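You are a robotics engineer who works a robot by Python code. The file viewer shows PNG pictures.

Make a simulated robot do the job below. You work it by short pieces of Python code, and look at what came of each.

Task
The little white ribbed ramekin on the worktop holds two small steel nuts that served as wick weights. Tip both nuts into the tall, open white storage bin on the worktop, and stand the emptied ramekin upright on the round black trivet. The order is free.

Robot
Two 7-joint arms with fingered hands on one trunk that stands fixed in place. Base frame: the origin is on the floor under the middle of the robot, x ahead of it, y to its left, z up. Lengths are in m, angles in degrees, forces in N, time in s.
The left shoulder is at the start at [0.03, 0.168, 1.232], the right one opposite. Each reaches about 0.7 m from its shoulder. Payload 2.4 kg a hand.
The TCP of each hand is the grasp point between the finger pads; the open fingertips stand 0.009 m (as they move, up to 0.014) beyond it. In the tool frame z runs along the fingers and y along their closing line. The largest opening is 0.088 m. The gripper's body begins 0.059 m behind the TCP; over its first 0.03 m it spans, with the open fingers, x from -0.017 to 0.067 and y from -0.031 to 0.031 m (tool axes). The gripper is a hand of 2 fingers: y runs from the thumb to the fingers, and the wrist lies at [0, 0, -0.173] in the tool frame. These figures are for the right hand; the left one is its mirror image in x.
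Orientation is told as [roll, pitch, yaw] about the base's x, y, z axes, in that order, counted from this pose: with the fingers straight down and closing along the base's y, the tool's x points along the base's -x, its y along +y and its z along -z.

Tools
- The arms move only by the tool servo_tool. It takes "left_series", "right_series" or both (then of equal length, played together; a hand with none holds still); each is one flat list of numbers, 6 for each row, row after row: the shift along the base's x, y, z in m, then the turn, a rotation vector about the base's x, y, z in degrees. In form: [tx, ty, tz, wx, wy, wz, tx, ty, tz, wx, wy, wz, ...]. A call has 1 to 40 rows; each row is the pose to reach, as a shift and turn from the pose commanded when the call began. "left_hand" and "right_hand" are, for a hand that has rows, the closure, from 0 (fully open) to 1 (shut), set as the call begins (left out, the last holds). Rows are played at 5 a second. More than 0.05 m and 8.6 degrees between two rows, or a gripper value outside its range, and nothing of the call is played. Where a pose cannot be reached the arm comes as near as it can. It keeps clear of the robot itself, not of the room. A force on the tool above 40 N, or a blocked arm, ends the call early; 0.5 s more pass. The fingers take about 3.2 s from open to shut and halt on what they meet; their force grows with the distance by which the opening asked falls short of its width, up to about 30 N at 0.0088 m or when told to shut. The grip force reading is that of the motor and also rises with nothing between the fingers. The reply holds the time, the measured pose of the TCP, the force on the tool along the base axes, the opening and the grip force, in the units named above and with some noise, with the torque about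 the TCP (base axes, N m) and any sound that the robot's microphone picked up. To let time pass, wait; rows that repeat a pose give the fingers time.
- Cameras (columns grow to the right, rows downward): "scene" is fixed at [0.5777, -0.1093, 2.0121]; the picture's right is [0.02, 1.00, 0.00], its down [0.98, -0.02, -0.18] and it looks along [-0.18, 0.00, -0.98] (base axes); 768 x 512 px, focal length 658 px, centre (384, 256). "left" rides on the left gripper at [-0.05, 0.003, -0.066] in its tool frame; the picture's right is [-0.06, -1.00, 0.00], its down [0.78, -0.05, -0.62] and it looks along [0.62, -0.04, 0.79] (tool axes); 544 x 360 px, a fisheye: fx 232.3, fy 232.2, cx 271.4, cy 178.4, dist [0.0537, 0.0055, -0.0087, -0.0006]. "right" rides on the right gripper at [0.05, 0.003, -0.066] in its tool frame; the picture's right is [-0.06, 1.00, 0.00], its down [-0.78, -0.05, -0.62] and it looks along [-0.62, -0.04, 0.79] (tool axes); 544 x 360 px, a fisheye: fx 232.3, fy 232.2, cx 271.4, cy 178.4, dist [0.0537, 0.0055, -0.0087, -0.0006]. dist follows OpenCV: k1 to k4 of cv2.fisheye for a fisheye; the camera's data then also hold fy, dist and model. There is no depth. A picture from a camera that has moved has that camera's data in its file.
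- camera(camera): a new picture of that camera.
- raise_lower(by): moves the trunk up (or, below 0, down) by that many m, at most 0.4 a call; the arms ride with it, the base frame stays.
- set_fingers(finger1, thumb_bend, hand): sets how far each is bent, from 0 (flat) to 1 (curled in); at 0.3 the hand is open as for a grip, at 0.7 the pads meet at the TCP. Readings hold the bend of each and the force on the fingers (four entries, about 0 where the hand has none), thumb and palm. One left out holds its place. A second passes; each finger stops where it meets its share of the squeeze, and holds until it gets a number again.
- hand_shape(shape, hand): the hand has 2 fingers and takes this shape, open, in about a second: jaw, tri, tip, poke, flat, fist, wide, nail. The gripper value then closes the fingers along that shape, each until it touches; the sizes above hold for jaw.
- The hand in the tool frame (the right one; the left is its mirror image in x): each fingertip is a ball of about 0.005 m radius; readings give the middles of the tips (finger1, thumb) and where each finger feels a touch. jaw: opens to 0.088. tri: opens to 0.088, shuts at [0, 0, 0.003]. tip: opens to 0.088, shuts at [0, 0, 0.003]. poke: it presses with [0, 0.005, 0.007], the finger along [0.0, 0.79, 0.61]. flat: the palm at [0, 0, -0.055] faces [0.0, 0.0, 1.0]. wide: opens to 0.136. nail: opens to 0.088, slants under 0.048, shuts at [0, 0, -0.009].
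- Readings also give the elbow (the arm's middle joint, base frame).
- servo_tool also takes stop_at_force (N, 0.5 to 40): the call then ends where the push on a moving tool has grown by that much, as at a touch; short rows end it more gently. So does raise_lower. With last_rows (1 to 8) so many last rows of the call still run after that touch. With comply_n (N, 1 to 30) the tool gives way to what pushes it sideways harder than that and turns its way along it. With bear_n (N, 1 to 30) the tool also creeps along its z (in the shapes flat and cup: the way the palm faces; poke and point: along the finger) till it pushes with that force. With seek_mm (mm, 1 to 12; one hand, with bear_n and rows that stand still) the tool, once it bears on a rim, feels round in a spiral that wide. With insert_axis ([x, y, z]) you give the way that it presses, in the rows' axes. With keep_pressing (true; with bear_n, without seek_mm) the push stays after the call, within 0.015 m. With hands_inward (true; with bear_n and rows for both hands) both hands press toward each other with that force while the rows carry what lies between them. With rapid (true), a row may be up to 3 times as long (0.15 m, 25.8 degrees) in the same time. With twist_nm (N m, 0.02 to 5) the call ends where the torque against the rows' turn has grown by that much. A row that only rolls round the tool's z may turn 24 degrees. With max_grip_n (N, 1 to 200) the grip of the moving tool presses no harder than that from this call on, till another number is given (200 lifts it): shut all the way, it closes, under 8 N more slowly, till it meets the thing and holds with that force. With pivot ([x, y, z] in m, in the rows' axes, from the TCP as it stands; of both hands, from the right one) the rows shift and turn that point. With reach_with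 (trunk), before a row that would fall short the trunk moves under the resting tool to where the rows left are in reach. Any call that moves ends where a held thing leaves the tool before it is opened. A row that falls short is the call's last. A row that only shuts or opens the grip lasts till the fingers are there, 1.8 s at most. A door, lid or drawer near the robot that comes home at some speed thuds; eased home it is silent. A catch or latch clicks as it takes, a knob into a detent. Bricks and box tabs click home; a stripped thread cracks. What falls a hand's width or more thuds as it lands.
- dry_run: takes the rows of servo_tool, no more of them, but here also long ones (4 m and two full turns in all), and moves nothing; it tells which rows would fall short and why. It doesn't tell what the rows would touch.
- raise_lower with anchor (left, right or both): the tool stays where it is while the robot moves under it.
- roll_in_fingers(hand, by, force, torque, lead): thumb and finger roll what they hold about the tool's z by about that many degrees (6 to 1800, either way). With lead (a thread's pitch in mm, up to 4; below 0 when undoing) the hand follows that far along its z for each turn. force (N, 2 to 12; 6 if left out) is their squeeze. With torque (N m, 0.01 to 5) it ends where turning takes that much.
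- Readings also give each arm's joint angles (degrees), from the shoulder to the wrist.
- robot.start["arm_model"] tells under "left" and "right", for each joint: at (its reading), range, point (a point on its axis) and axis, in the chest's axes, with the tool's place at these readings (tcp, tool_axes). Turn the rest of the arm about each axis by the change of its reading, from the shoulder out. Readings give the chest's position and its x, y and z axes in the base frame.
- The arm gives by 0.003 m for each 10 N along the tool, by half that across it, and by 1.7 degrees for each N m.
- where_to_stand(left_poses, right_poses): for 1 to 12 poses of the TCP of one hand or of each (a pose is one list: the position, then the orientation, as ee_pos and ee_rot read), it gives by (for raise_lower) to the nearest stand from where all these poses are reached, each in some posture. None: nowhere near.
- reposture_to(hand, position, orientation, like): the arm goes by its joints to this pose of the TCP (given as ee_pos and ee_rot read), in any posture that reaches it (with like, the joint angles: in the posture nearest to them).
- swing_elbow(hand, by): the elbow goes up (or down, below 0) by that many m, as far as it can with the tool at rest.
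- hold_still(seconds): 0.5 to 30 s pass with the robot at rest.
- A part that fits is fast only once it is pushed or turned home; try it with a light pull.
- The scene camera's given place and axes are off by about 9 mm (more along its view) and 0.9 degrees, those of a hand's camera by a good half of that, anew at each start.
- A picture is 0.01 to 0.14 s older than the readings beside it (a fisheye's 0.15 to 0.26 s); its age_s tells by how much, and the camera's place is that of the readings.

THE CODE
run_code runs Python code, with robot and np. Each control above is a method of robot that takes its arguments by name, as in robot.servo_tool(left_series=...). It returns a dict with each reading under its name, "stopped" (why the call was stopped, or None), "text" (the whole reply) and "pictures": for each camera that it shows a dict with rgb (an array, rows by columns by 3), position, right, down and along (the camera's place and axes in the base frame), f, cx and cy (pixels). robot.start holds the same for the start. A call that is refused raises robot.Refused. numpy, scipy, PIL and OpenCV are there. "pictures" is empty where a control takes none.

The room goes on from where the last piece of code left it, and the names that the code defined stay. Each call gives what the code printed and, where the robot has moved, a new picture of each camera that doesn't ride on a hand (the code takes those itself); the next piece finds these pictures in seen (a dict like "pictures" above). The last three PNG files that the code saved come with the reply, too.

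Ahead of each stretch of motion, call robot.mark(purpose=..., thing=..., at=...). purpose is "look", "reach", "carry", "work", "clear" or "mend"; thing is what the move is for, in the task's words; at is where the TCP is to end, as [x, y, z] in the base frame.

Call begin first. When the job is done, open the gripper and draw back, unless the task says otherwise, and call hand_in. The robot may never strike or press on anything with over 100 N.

Request:
begin()

```text
The code runs in /workdir/runs/start0.
time_s: 0.0
left_ee_pos: [0.354, -0.057, 1.3253]
left_ee_rot: [0.1, 0.0, 0.0]
left_ft_force: [-0.6, 0.3, -0.7]
left_wrist_torque: [-0.01, 0.0, 0.08]
left_width: 0.0875
left_grip_force: 0.0
left_shape: jaw
left_bend: [0.3, 0.3]
left_finger forces: [0.0, 0.0, 0.0, 0.1, 0.0, 0.0]
left_fingertips: [[-0.0005, 0.0486, 0.0032], [0.0001, -0.0499, 0.0031]]
left_joint angles: [124.8, 1.2, -76.9, 62.8, -64.9, 115.1, -18.8]
left_elbow: [0.2556, 0.1464, 1.3797]
right_ee_pos: [0.2731, -0.2898, 1.4048]
right_ee_rot: [0.1, 0.0, -0.1]
right_ft_force: [-1.3, 0.8, 0.6]
right_wrist_torque: [-0.01, 0.01, 0.04]
right_width: 0.0881
right_grip_force: 0.1
right_shape: jaw
right_bend: [0.3, 0.3]
right_finger forces: [0.0, 0.1, 0.2, 0.0, 0.0, 0.0]
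right_fingertips: [[-0.0002, 0.0492, 0.0031], [-0.0003, -0.0492, 0.0032]]
right_joint angles: [4.3, 145.9, 19.9, 78.1, -34.1, 112.8, 100.1]
right_elbow: [0.0461, -0.3101, 1.4603]
trunk travel left (down, up): [-0.461, 0.389]
chest position: [0.0139, -0.0018, 1.2317]
chest axes: [[0.999, -0.0001, -0.0438], [0.0002, 1.0, 0.0013], [0.0438, -0.0013, 0.999]]
at 0 s; pictures: scene
```

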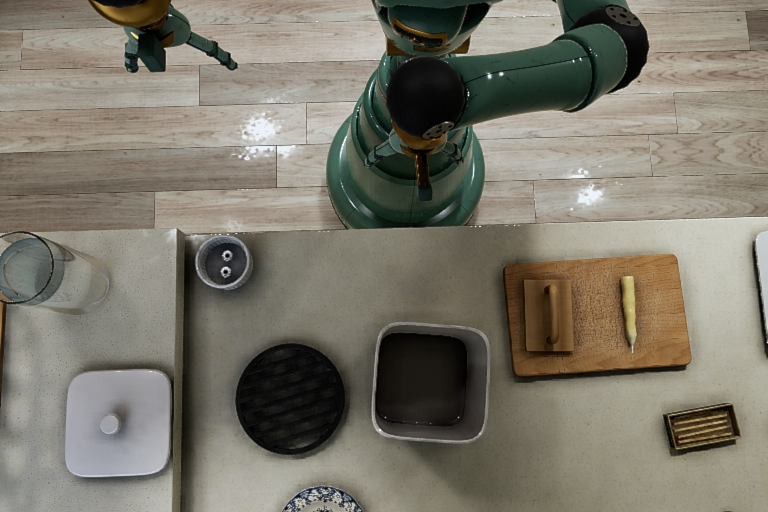

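```python
from PIL import Image
import cv2
print(robot.start.keys())
print(robot.start["arm_model"])
pics={}
for c in ['scene','left','right']:
    r=robot.camera(camera=c)
    p=r['pictures'][c]; pics[c]=p
    print(c,{k:v for k,v in p.items() if k!='rgb'})
    im=Image.fromarray(p['rgb'])
    if c=='scene':
        im.crop((150,200,520,500)).resize((1480,1200),Image.LANCZOS).save('s.png')
    else:
        im.resize((1088,720),Image.LANCZOS).save(c+'.png')
```

```text
dict_keys(['stopped', 'text', 'time_s', 'left_ee_pos', 'left_ee_rot', 'left_ft_force', 'left_wrist_torque', 'left_width', 'left_grip_force', 'left_shape', 'left_bend', 'left_finger forces', 'left_fingertips', 'left_joint angles', 'left_elbow', 'right_ee_pos', 'right_ee_rot', 'right_ft_force', 'right_wrist_torque', 'right_width', 'right_grip_force', 'right_shape', 'right_bend', 'right_finger forces', 'right_fingertips', 'right_joint angles', 'right_elbow', 'trunk travel left (down, up)', 'chest position', 'chest axes', 'pictures', 'arm_model'])
{'left': {'at': [124.84, 1.19, -76.87, 62.83, -64.91, 115.13, -18.85], 'range': [[-66.0, 170.0], [-23.0, 147.0], [-147.0, 147.0], [2.0, 144.0], [-164.0, 164.0], [-115.0, 115.0], [-172.0, 172.0]], 'point': [[0.0167, 0.1053, 0.0002], [0.0167, 0.1694, 0.0001], [0.0831, 0.1711, 0.0466], [0.235, 0.1485, 0.1606], [0.2782, 0.0928, 0.2072], [0.3245, -0.0525, 0.2816], [0.327, -0.0526, 0.2267]], 'axis': [[-0.0001, -1.0, 0.0013], [-0.5735, 0.0011, 0.8192], [-0.819, -0.0215, -0.5734], [0.5624, -0.2282, -0.7947], [-0.2727, 0.8562, -0.4388], [0.9454, 0.323, 0.0427], [-0.0456, 0.0015, 0.999]], 'slides': [False, False, False, False, False, False, False], 'tcp': [0.3324, -0.0528, 0.1087], 'tool_axes': [[-0.999, 0.0, -0.0456], [0.0001, 1.0, -0.0015], [0.0456, -0.0015, -0.999]]}, 'right':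 {'at': [4.28, 145.85, 19.92, 78.09, -34.11, 112.76, 100.09], 'range': [[-66.0, 170.0], [-23.0, 147.0], [-147.0, 147.0], [2.0, 144.0], [-164.0, 164.0], [-115.0, 115.0], [-172.0, 172.0]], 'point': [[0.0166, -0.1022, 0.0004], [0.0166, -0.1662, 0.0005], [0.0115, -0.2117, 0.0675], [0.0247, -0.31, 0.231], [0.0888, -0.3138, 0.2859], [0.2398, -0.2866, 0.3585], [0.2423, -0.2867, 0.3036]], 'axis': [[-0.0001, -1.0, 0.0013], [-0.997, 0.0, -0.0773], [-0.064, -0.5602, 0.8259], [-0.3804, 0.7787, 0.4988], [0.8895, 0.1606, 0.4277], [-0.1731, 0.9849, -0.0097], [0.0458, -0.0018, -0.9989]], 'slides': [False, False, False, False, False, False, False], 'tcp': [0.2477, -0.2869, 0.1856], 'tool_axes': [[-0.9989, 0.0018, -0.0458], [0.0019, 1.0, -0.0017], [0.0458, -0.0018, -0.9989]]}}
scene {'position': array([ 0.5777, -0.1093,  2.0121]), 'right': array([0.0241, 0.9997, 0.    ]), 'down': array([ 0.9829, -0.0237, -0.1827]), 'along': array([-0.1827,  0.0044, -0.9832]), 'f': 657.6, 'cx': 384.0, 'cy': 256.0, 'age_s': 0.082}
left {'position': array([ 0.4043, -0.0529,  1.3904]), 'right': array([ 0.0629, -0.998 , -0.0018]), 'down': array([-0.784 , -0.0505,  0.6187]), 'along': array([-0.6176, -0.0374, -0.7856]), 'f': 232.3, 'cx': 271.4, 'cy': 178.4, 'fy': 232.2, 'dist': array([ 0.0537,  0.0055, -0.0087, -0.0006]), 'model': 'fisheye', 'age_s': 0.229}
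right {'position': array([ 0.2232, -0.2876,  1.4706]), 'right': array([0.0647, 0.9979, 0.0014]), 'down': array([ 0.7842, -0.0517,  0.6184]), 'along': array([ 0.6171, -0.039 , -0.7859]), 'f': 232.3, 'cx': 271.4, 'cy': 178.4, 'fy': 232.2, 'dist': array([ 0.0537,  0.0055, -0.0087, -0.0006]), 'model': 'fisheye', 'age_s': 0.19}
at 0 s; pictures: s.png, left.png, right.png
```

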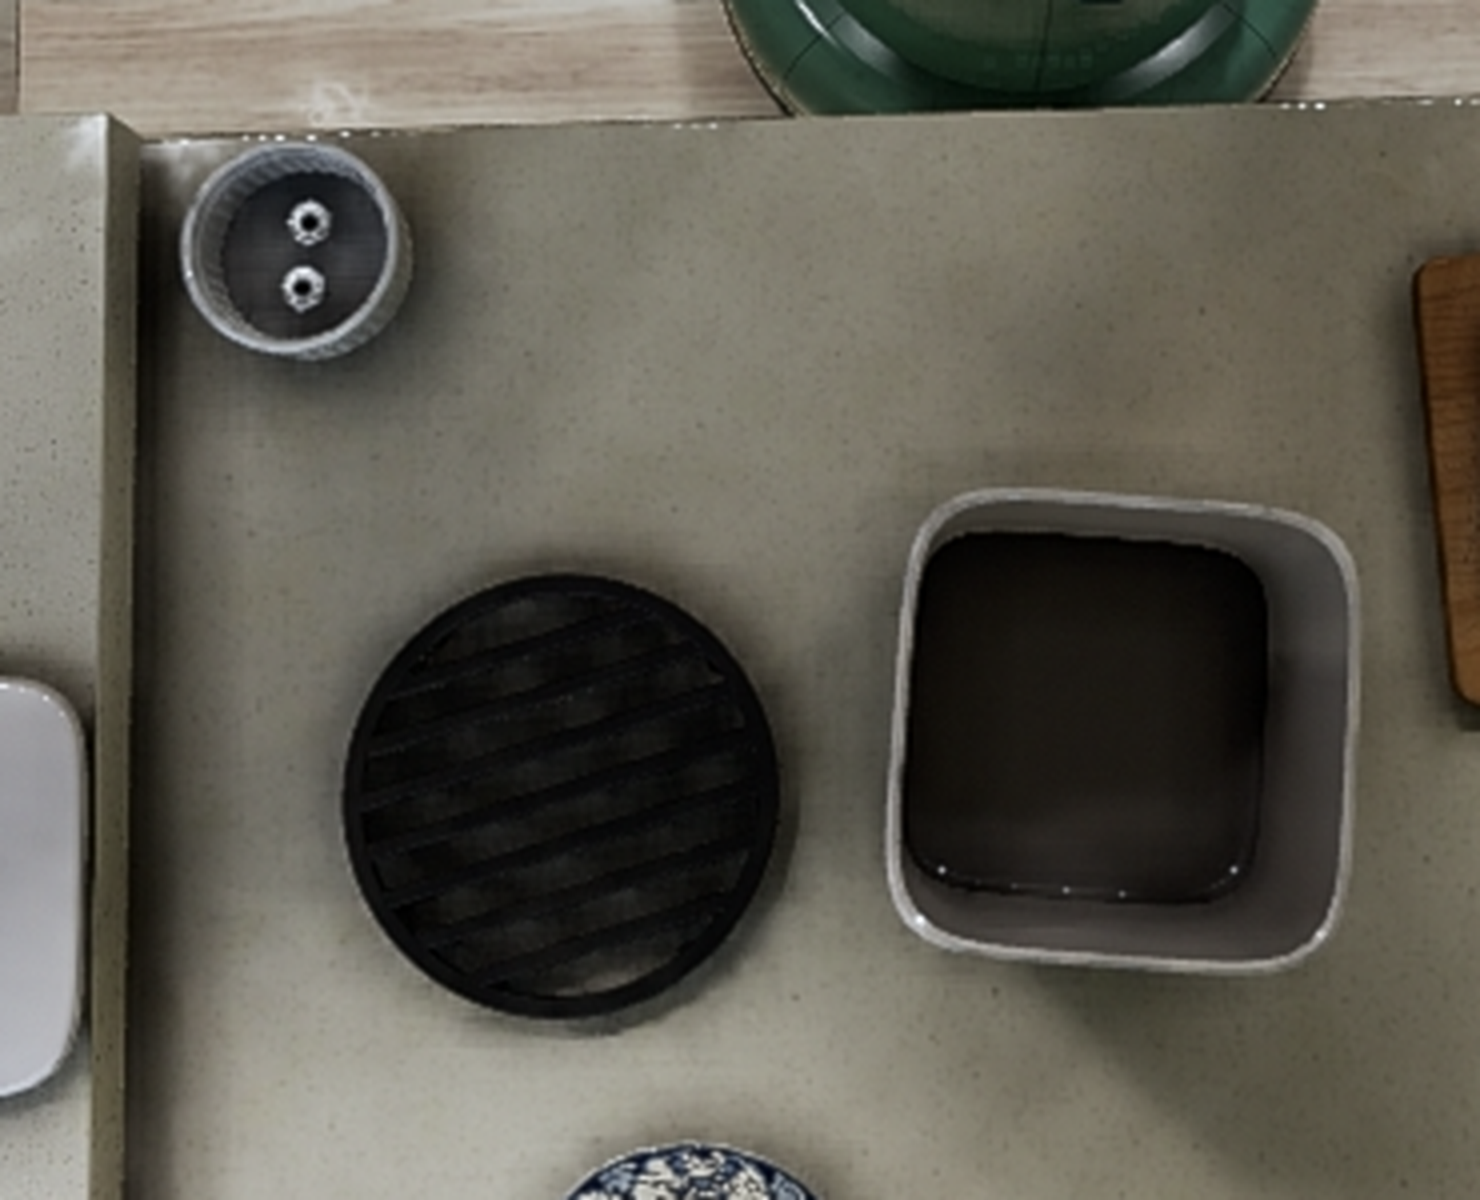

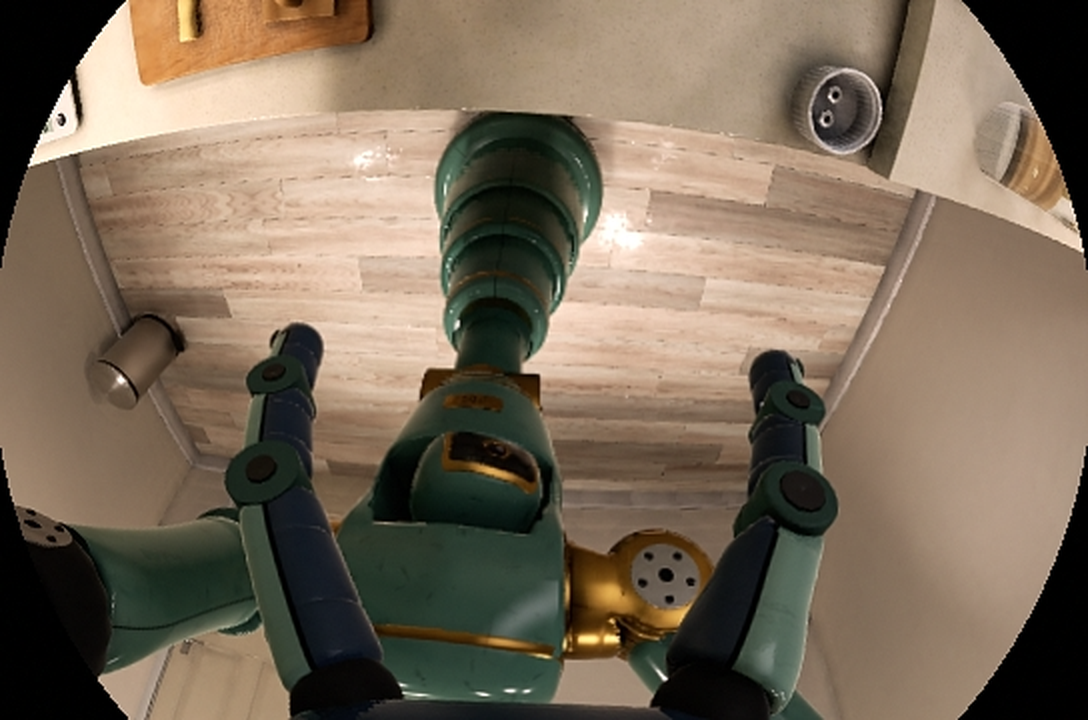

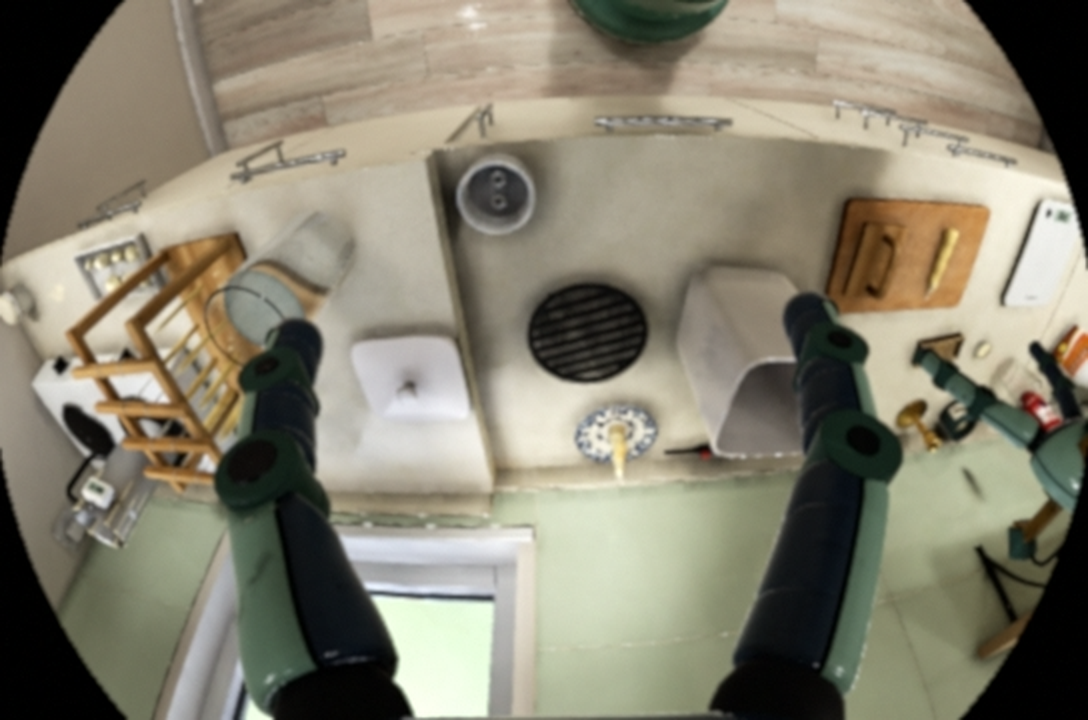

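```python
from scipy.spatial.transform import Rotation as Rot
from scipy.optimize import least_squares
def ray(p,u,v):
    if p.get('model')=='fisheye':
        x=(u-p['cx'])/p['f']; y=(v-p['cy'])/p['fy']; td=np.hypot(x,y); k=p['dist']; t=td
        for _ in range(30):
            t=t-(t*(1+k[0]*t**2+k[1]*t**4+k[2]*t**6+k[3]*t**8)-td)/(1+3*k[0]*t**2+5*k[1]*t**4+7*k[2]*t**6+9*k[3]*t**8)
        d=np.array([x/td*np.sin(t),y/td*np.sin(t),np.cos(t)])
    else:
        d=np.array([(u-p['cx'])/p['f'],(v-p['cy'])/p['f'],1])
    w=d[0]*np.array(p['right'])+d[1]*np.array(p['down'])+d[2]*np.array(p['along'])
    return np.array(p['position']),w/np.linalg.norm(w)
def proj(p,P):
    P=np.atleast_2d(P)-p['position']
    x=P@p['right'];y=P@p['down'];z=P@p['along']
    if p.get('model')=='fisheye':
        r=np.hypot(x,y);t=np.arctan2(r,z);k=p['dist']
        td=t*(1+k[0]*t**2+k[1]*t**4+k[2]*t**6+k[3]*t**8)
        return np.c_[p['cx']+p['f']*td*x/r,p['cy']+p['fy']*td*y/r]
    return np.c_[p['cx']+p['f']*x/z,p['cy']+p['f']*y/z]
def tri(*rs):
    A=np.zeros((3,3));b=np.zeros(3)
    for o,d in rs:
        M=np.eye(3)-np.outer(d,d);A+=M;b+=M@o
    P=np.linalg.solve(A,b)
    return P.round(4),[round(float(np.linalg.norm(np.cross(P-o,d))),4) for o,d in rs]
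def onz(p,u,v,z):
    o,d=ray(p,u,v);return o+d*(z-o[2])/d[2]
def crop(p,box,s,name,pts=None,gamma=1):
    a=p['rgb']
    if gamma!=1: a=(255*(a/255.)**gamma).astype(np.uint8)
    im=np.array(Image.fromarray(a).crop(box).resize(((box[2]-box[0])*s,(box[3]-box[1])*s),Image.BICUBIC))
    if pts is not None:
        for u,v in pts:
            cv2.circle(im,(int(round((u+.5-box[0])*s)),int(round((v+.5-box[1])*s))),1,(255,0,0),-1)
    Image.fromarray(im).save(name)
S,L,R=pics['scene'],pics['left'],pics['right']
print(tri(ray(S,227,255),ray(R,248.5,89),ray(L,412.7,58.5)))
print(tri(ray(S,225.2,271.5),ray(R,249,100.5),ray(L,416.7,47)))
print(tri(ray(R,248.5,89),ray(L,412.7,58.5)),tri(ray(R,249,100.5),ray(L,416.7,47)))
print('step corner',tri(ray(S,176.5,228.3),ray(R,213,78),ray(L,444,88)))
print('board corner',tri(ray(S,676,255),ray(R,494,103),ray(L,71,42)),tri(ray(S,505,265),ray(R,424,99.5),ray(L,184,19)))
crop(R,(200,60,300,130),12,'a.png')
crop(L,(380,15,480,105),12,'b.png')
crop(R,(250,110,430,250),7,'c.png')
```

```text
(array([ 0.3735, -0.3557,  0.9278]), [0.0126, 0.0062, 0.0077])
(array([ 0.401 , -0.3573,  0.9303]), [0.0126, 0.0065, 0.0081])
(array([ 0.3762, -0.35  ,  0.9252]), [0.0024, 0.0024]) (array([ 0.4031, -0.3509,  0.9292]), [0.0035, 0.0035])
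step corner (array([ 0.3327, -0.4315,  0.9593]), [0.0125, 0.0084, 0.0045])
board corner (array([0.3929, 0.3774, 0.9448]), [0.0035, 0.0019, 0.0052]) (array([0.4025, 0.0972, 0.9496]), [0.0045, 0.0026, 0.0068])
at 0 s; pictures: a.png, b.png, c.png
```

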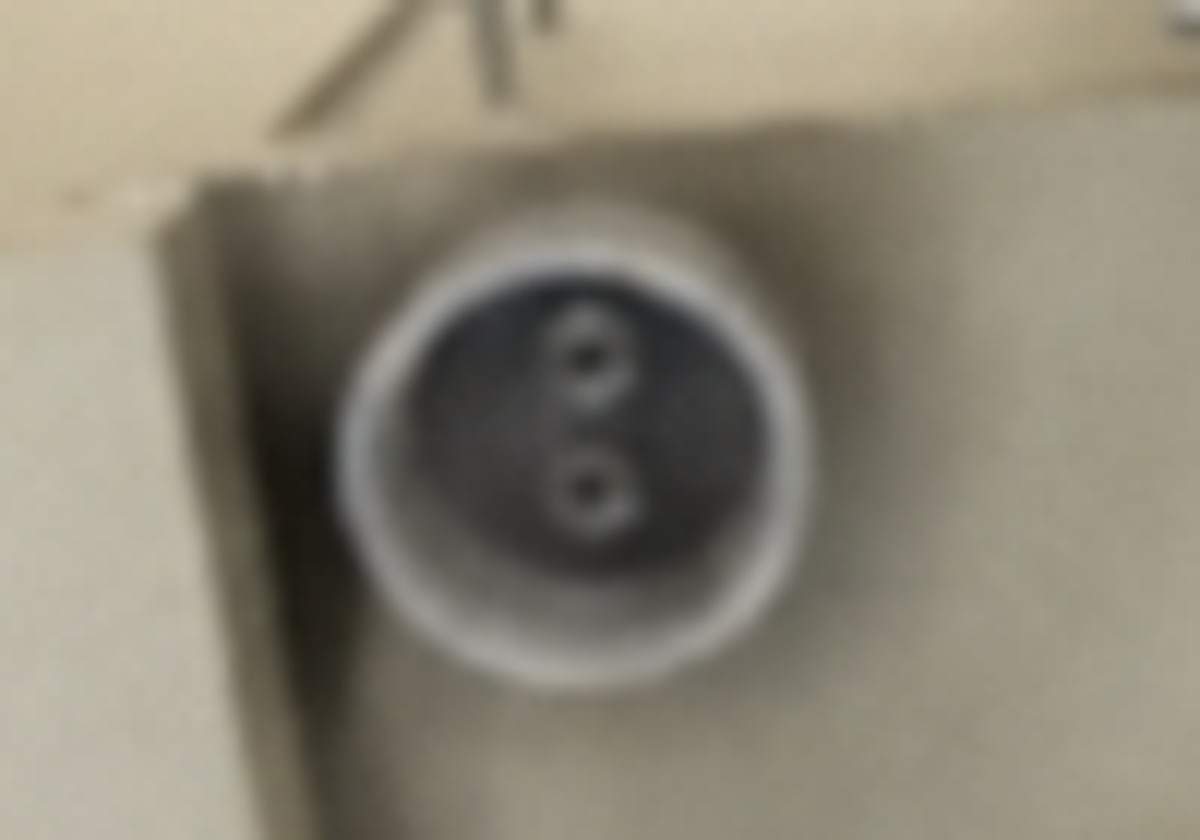

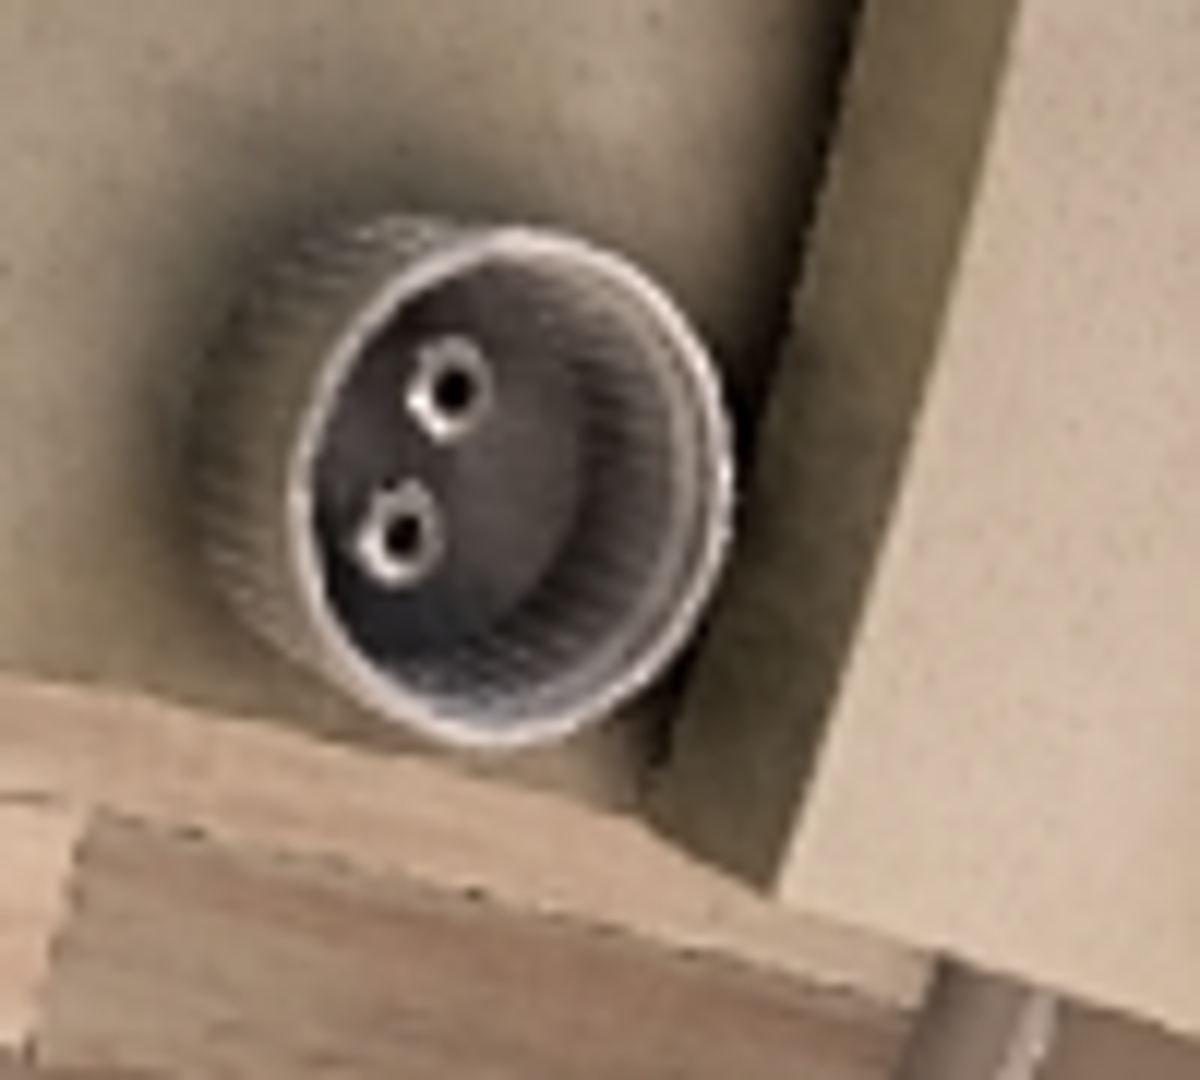

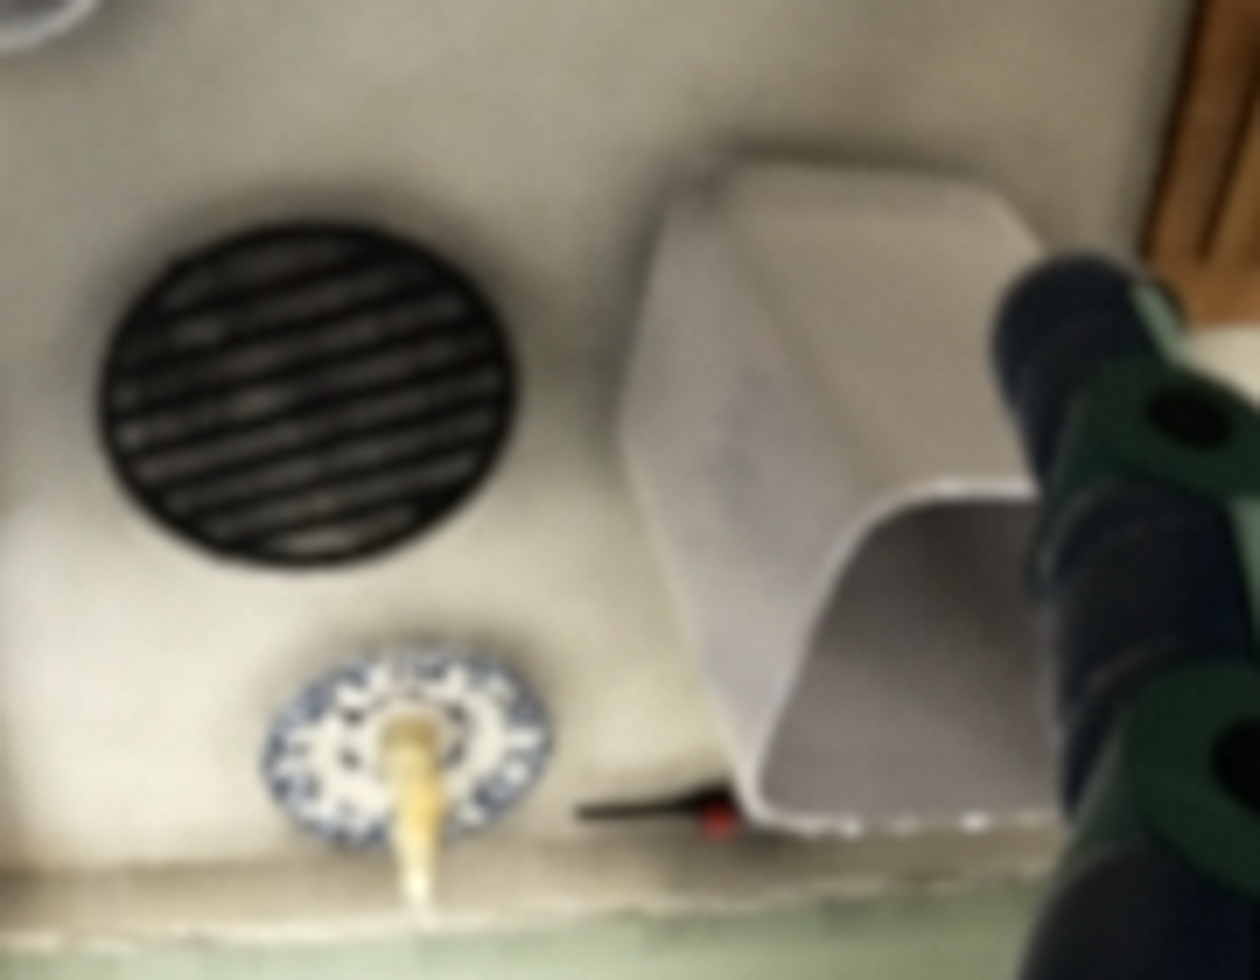

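```python
R0=np.diag([-1.,1,-1])
def toolR(rpy): return Rot.from_euler('xyz',rpy,degrees=True).as_matrix()@R0
def rpy(M): return Rot.from_matrix(M@R0.T).as_euler('xyz',degrees=True)
st=robot.start
tips={}
for h in ['left','right']:
    M=toolR(st[h+'_ee_rot']); tips[h]=np.array(st[h+'_ee_pos'])+np.array(st[h+'_fingertips'])@M.T
allt=np.vstack([tips['left'],tips['right']])
print(proj(S,allt))
crop(S,(100,0,500,220),4,'a.png',proj(S,allt),0.7)
crop(R,(0,0,544,360),3,'b.png',proj(R,allt),0.8)
crop(L,(0,0,544,360),3,'c.png',proj(L,tips['left']),0.8)
```

```text
[[471.27467249 168.51410574]
 [381.26753675 170.09040308]
 [244.87747939  70.79639022]
 [146.07189636  73.07384926]]
at 0 s; pictures: a.png, b.png, c.png
```

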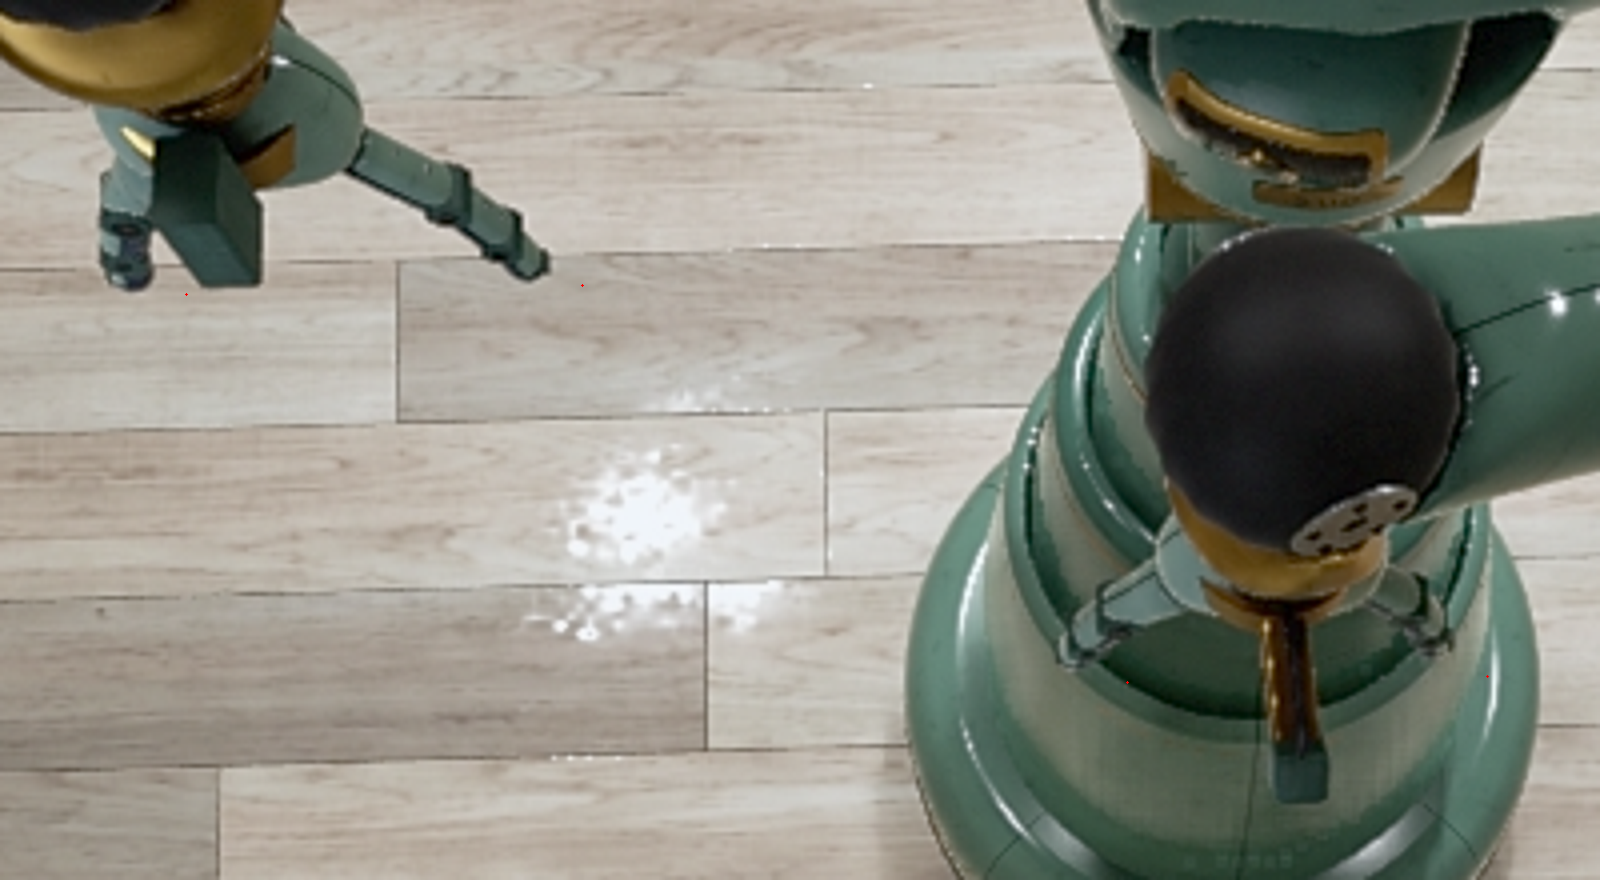

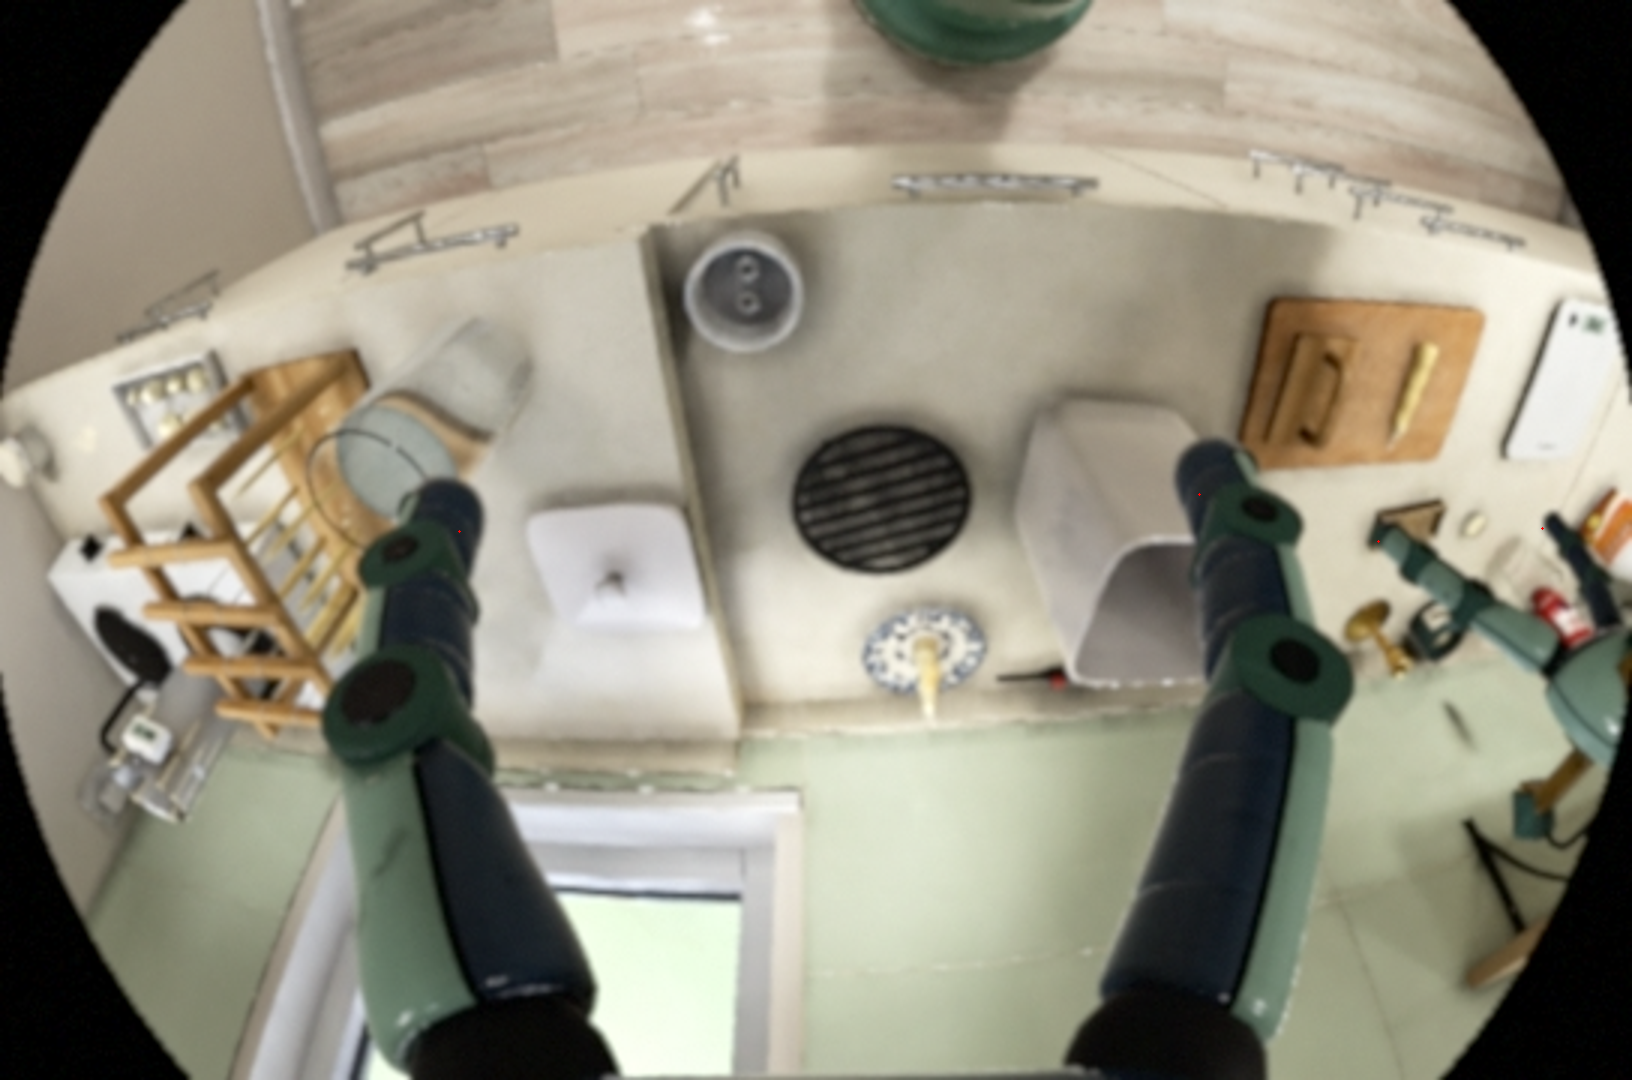

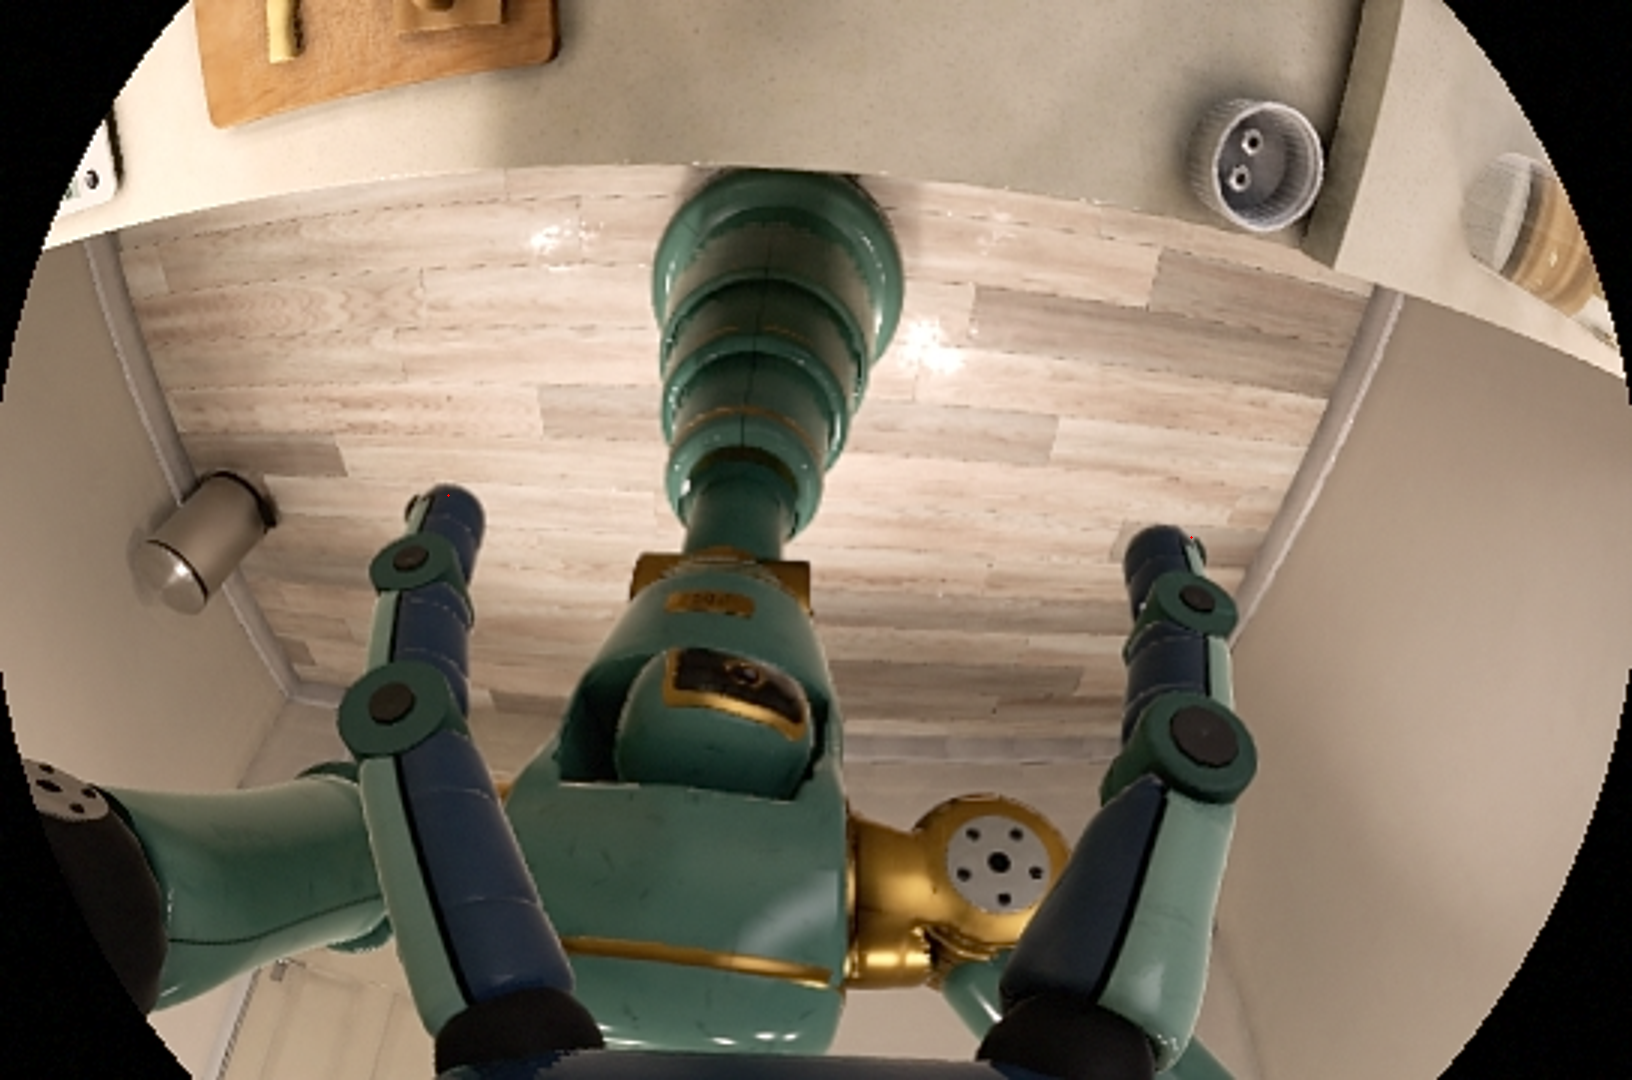

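```python
def c3(u,v): return (u/3-.5,v/3-.5)
def cr(u,v,x0,y0,s): return (x0+u/s-.5,y0+v/s-.5)
cS=lambda u,v:cr(u,v,150,200,4); cR=lambda u,v:cr(u,v,200,60,12); cL=lambda u,v:cr(u,v,380,15,12); cR2=lambda u,v:cr(u,v,250,110,7)
def adj(p,x):
    q=dict(p);A=np.array([p['right'],p['down'],p['along']]).T
    A2=A@Rot.from_rotvec(np.radians(x[3:6])).as_matrix()
    q['position']=p['position']+A@x[:3];q['right'],q['down'],q['along']=A2.T
    return q
known=[('S',tips['right'][0],(233.3,65.8),1),('S',tips['right'][1],(132,68.3),1),('S',tips['left'][1],(367.5,163.3),1),('S',tips['left'][0],(457.5,161.5),1),
('R',tips['left'][1],(461.2,176.8),1.5),('R',tips['left'][0],(517.2,173.5),1.5),('R',tips['right'][1],c3(445,505),3),('R',tips['right'][0],c3(1212,467),3),('L',tips['left'][0],c3(450,510),3),('L',tips['left'][1],c3(1160,550),3)]
feats={'n1':{'S':cS(310,222),'R':cR(588,355),'L':cL(402,533)},'n2':{'S':cS(302,288),'R':cR(591,488),'L':cL(453,388)},
'steptop':{'S':cS(107,115),'R':cR(155,232),'L':cL(778,895)},'stepbot':{'S':cS(142,140),'R':cR(205,178),'L':cL(640,820)},
'candle':{'S':(627.5,277),'R':c3(1430,345),'L':c3(283,60)},
'triv':{'S':cS(561,797),'R':cR2(309,405)},
'knob':{'S':(109,424),'R':c3(610,592)},
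'f1':{'S':(276.3,187),'L':c3(975,287)},'f2':{'S':(276.3,145),'L':c3(971,337)},'f3':{'S':(154,191.5),'L':c3(1149,310)},'f4':{'S':(199,105),'L':c3(1058,415)},'f5':{'S':(199,65),'L':c3(1052,462)},'f6':{'R':c3(555,60),'L':c3(1158,250)}}
cams={'S':S,'R':R,'L':L}
names=list(feats)
P0=np.array([tri(*[ray(cams[c],*uv) for c,uv in feats[n].items()])[0] for n in names])
def res(x):
    C={c:adj(cams[c],x[6*i:6*i+6]) for i,c in enumerate('SRL')}
    r=[]
    for i,(a,b) in enumerate([(.006,.6),(.003,.35),(.003,.35)]):
        r+=list(x[6*i:6*i+3]/a)+list(x[6*i+3:6*i+6]/b)
    for c,P,uv,s in known: r+=list((proj(C[c],P)[0]-uv)/s)
    for j,n in enumerate(names):
        P=x[18+3*j:21+3*j]
        for c,uv in feats[n].items(): r+=list((proj(C[c],P)[0]-uv)/(0.4 if n[0]=='n' else 1))
        if n[0]=='f': r.append(P[2]/.002)
    return np.array(r)
sol=least_squares(res,np.r_[np.zeros(18),P0.ravel()],loss='soft_l1')
print(sol.x[:18].reshape(3,6).round(4)); print(res(sol.x).round(1))
for j,n in enumerate(names): print(n,sol.x[18+3*j:21+3*j].round(4))
xS,xR,xL=sol.x[:18].reshape(3,6)
S2,R2,L2=adj(S,xS),adj(R,xR),adj(L,xL)
def fitc(obs,x0):
    f=lambda x:[np.linalg.norm(onz(p,u,v,x[2])[:2]-x[:2])-x[3] for p,pts in obs for u,v in pts]
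    s=least_squares(f,x0);return s.x.round(4),np.abs(s.fun).max().round(4)
rimS=[cS(*a) for a in [(182,250),(290,142),(399,250),(292,358),(215,174),(368,326)]]
rimR=[cR(*a) for a in [(338,465),(580,243),(812,465),(575,692)]]
rimL=[cL(*a) for a in [(290,500),(525,226),(735,490),(495,748),(350,320),(670,650)]]
print('rim',fitc([(S2,rimS),(R2,rimR),(L2,rimL)],[.39,-.35,.96,.04]))
trS=[cS(*a) for a in [(343,797),(561,573),(779,797),(561,1020)]]
trR=[cR2(*a) for a in [(98,405),(315,220),(520,380),(300,572)]]
print('trivet',fitc([(S2,trS),(R2,trR)],[.6,-.25,.93,.09]))
# bin rim: find z for which the right camera's rim points lie on the scene outline
binS=np.array([cS(*a) for a in [(1000,493),(1130,500),(1270,513),(1325,535),(1352,600),(1348,750),(1340,900),(1320,945),(1270,967),(1130,962),(980,950),(920,925),(893,870),(898,730),(910,580),(935,520)]])
binR=[cR2(*a) for a in [(1020,490),(940,488),(870,520),(830,580),(790,690),(757,790),(790,823),(900,825),(1040,817)]]
for z in np.arange(1.06,1.2,.01):
    poly=np.array([onz(S2,u,v,z)[:2] for u,v in binS],np.float32)
    d=[cv2.pointPolygonTest(poly*1000,tuple(map(float,onz(R2,u,v,z)[:2]*1000)),True) for u,v in binR]
    print(round(z,3),np.round(d),poly.mean(0),poly.min(0),poly.max(0))
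```

```text
[[ 8.300e-03 -2.100e-03 -5.700e-03 -7.775e-01  4.317e-01  3.513e-01]
 [ 3.000e-04  3.900e-03  3.000e-03  4.807e-01 -2.319e-01  1.680e-02]
 [ 2.100e-03 -1.500e-03 -4.400e-03  1.828e-01 -5.880e-02 -1.809e-01]]
[ 1.4 -0.4 -1.  -1.3  0.7  0.6  0.1  1.3  1.   1.4 -0.7  0.   0.7 -0.5
 -1.5  0.5 -0.2 -0.5 -2.4 -0.3  0.2 -0.2  0.8  0.4  0.2  0.1  0.3  0.4
 -0.5  0.   0.5  0.2 -0.1 -0.   0.1 -0.2  0.3  0.  -0.   0.2  0.2 -0.2
  0.1  0.2  0.3  0.  -0.2 -0.2  0.3 -0.1  0.2 -0.3 -0.6  0.7 -0.5 -0.1
 -0.2 -0.7 -0.2  0.7 -0.5 -0.4 -0.2  0.1 -0.1 -0.3 -0.4  0.   0.  -0.
 -0.   0.   0.   0.  -0.   0.   0.3 -0.2  1.  -0.3 -0.  -0.3  0.6 -1.
  3.1  0.  -0.3 -0.2 -0.6 -0.7  0.   0.2 -0.1  0.6 -0.1 -0.  -0.3  0.4
 -1.6  0.9  0.   0.5 -1.1  1.3 -0.6 -0. ]
n1 [ 0.3792 -0.3533  0.9217]
n2 [ 0.4071 -0.3561  0.9219]
steptop [ 0.3382 -0.4278  0.9598]
stepbot [ 0.3385 -0.4275  0.9133]
candle [0.4389 0.3163 0.9335]
triv [ 0.6203 -0.2499  0.9152]
knob [ 0.6455 -0.5105  0.9981]
f1 [-0.0021 -0.4103 -0.    ]
f2 [-0.1385 -0.4118  0.    ]
f3 [ 1.200e-03 -7.982e-01  1.000e-04]
f4 [-0.2833 -0.6595 -0.    ]
f5 [-0.4201 -0.6634  0.    ]
f6 [ 0.1381 -0.7947 -0.    ]
rim (array([ 0.3947, -0.3547,  0.9517,  0.0451]), np.float64(0.0015))
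trivet (array([ 0.6187, -0.2495,  0.9204,  0.0888]), np.float64(0.0011))
1.06 [ 51.  51.  43.  36.  14. -42. -63. -66. -78.] [ 0.5979917  -0.02816962] [ 0.51150805 -0.11301334] [0.68112695 0.0553524 ]
1.07 [ 42.  43.  36.  30.  21. -32. -52. -55. -65.] [ 0.5977713  -0.02892995] [ 0.5121903  -0.11288813] [0.68003887 0.05372033]
1.08 [ 34.  34.  30.  24.  23. -22. -41. -44. -52.] [ 0.5975509  -0.02969027] [ 0.5128725  -0.11276291] [0.6789507  0.05208826]
1.09 [ 26.  26.  23.  17.  17. -14. -30. -33. -38.] [ 0.59733045 -0.0304506 ] [ 0.51355475 -0.11263771] [0.6778626  0.05045619]
1.1 [ 18.  18.  16.  11.  12.  -6. -20. -22. -25.] [ 0.59711003 -0.03121093] [ 0.51423705 -0.11251249] [0.6767745  0.04882412]
1.11 [  9.   9.   7.   5.   6.  -1. -10. -11. -12.] [ 0.59688973 -0.03197126] [ 0.5149193  -0.11238728] [0.67568636 0.04719205]
1.12 [ 1. -1. -2. -1. -0. -1. -2. -0. -0.] [ 0.59666926 -0.03273159] [ 0.5156015  -0.11226206] [0.6745982  0.04555998]
1.13 [ -7. -12. -11.  -8.  -6.  -5.   5.  10.  11.] [ 0.59644884 -0.03349191] [ 0.51628375 -0.11213685] [0.67351013 0.0439279 ]
1.14 [-16. -22. -21. -17. -13. -11.   5.  21.  22.] [ 0.5962284  -0.03425224] [ 0.516966   -0.11201164] [0.672422   0.04229583]
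1.15 [-24. -32. -31. -26. -19. -17.  -1.  32.  33.] [ 0.596008   -0.03501257] [ 0.5176482  -0.11188643] [0.67133385 0.04066376]
1.16 [-33. -43. -42. -34. -25. -23.  -7.  32.  44.] [ 0.5957876  -0.03577289] [ 0.51833045 -0.11176121] [0.67024577 0.03903169]
1.17 [-43. -53. -52. -43. -31. -29. -14.  24.  55.] [ 0.5955672  -0.03653321] [ 0.5190127 -0.111636 ] [0.6691576  0.03739962]
1.18 [-53. -63. -63. -53. -39. -35. -20.  17.  65.] [ 0.5953467  -0.03729355] [ 0.519695   -0.11151078] [0.6680695  0.03576755]
1.19 [-64. -74. -73. -64. -48. -41. -27.   8.  55.] [ 0.5951264  -0.03805387] [ 0.5203772  -0.11138558] [0.6669814  0.03413548]
at 0 s; pictures: none, as the robot has not moved
```

```python
ML=toolR(st['left_ee_rot']);pL=np.array(st['left_ee_pos'])
for xx in [-0.007,-0.009,-0.011]:
    out=[]
    for uv in [(391,704),(406,558),(450,505),(1202,735),(1197,599),(1158,545),(480,1010),(1085,1000),(570,990),(1005,990)]:
        o,d=ray(L2,*c3(*uv));o=ML.T@(o-pL);d=ML.T@d
        out.append((o+d*(xx-o[0])/d[0]).round(4)[1:].tolist())
    print(xx,out)
def avg(c,n=6):
    ps=[robot.camera(camera=c)['pictures'][c] for _ in range(n)]
    p=dict(ps[-1]);p['rgb']=np.mean([q['rgb'] for q in ps],0).astype(np.uint8)
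    for k in ['position','right','down','along']: p[k]=np.mean([q[k] for q in ps],0)
    return p
crop(R,(445,155,544,290),9,'a.png',None,0.7)
crop(S,(80,0,260,90),8,'b.png',None,0.6)
crop(L,(90,150,230,360),6,'c.png',None,0.55)
```

```text
-0.007 [[0.037, -0.0343], [0.0446, -0.0147], [0.0435, -0.0047], [-0.0364, -0.0337], [-0.0441, -0.0149], [-0.0428, -0.0051], [0.0209, -0.0582], [-0.0189, -0.0561], [0.0152, -0.0558], [-0.0133, -0.0549]]
-0.009 [[0.0355, -0.0357], [0.0428, -0.017], [0.0417, -0.0073], [-0.0347, -0.0352], [-0.0421, -0.0171], [-0.0409, -0.0078], [0.0201, -0.0586], [-0.018, -0.0566], [0.0146, -0.0563], [-0.0126, -0.0554]]
-0.011 [[0.034, -0.0371], [0.041, -0.0192], [0.04, -0.01], [-0.0331, -0.0366], [-0.0401, -0.0193], [-0.039, -0.0104], [0.0193, -0.059], [-0.0171, -0.0571], [0.0141, -0.0568], [-0.012, -0.0559]]
at 0 s; pictures: a.png, b.png, c.png
```

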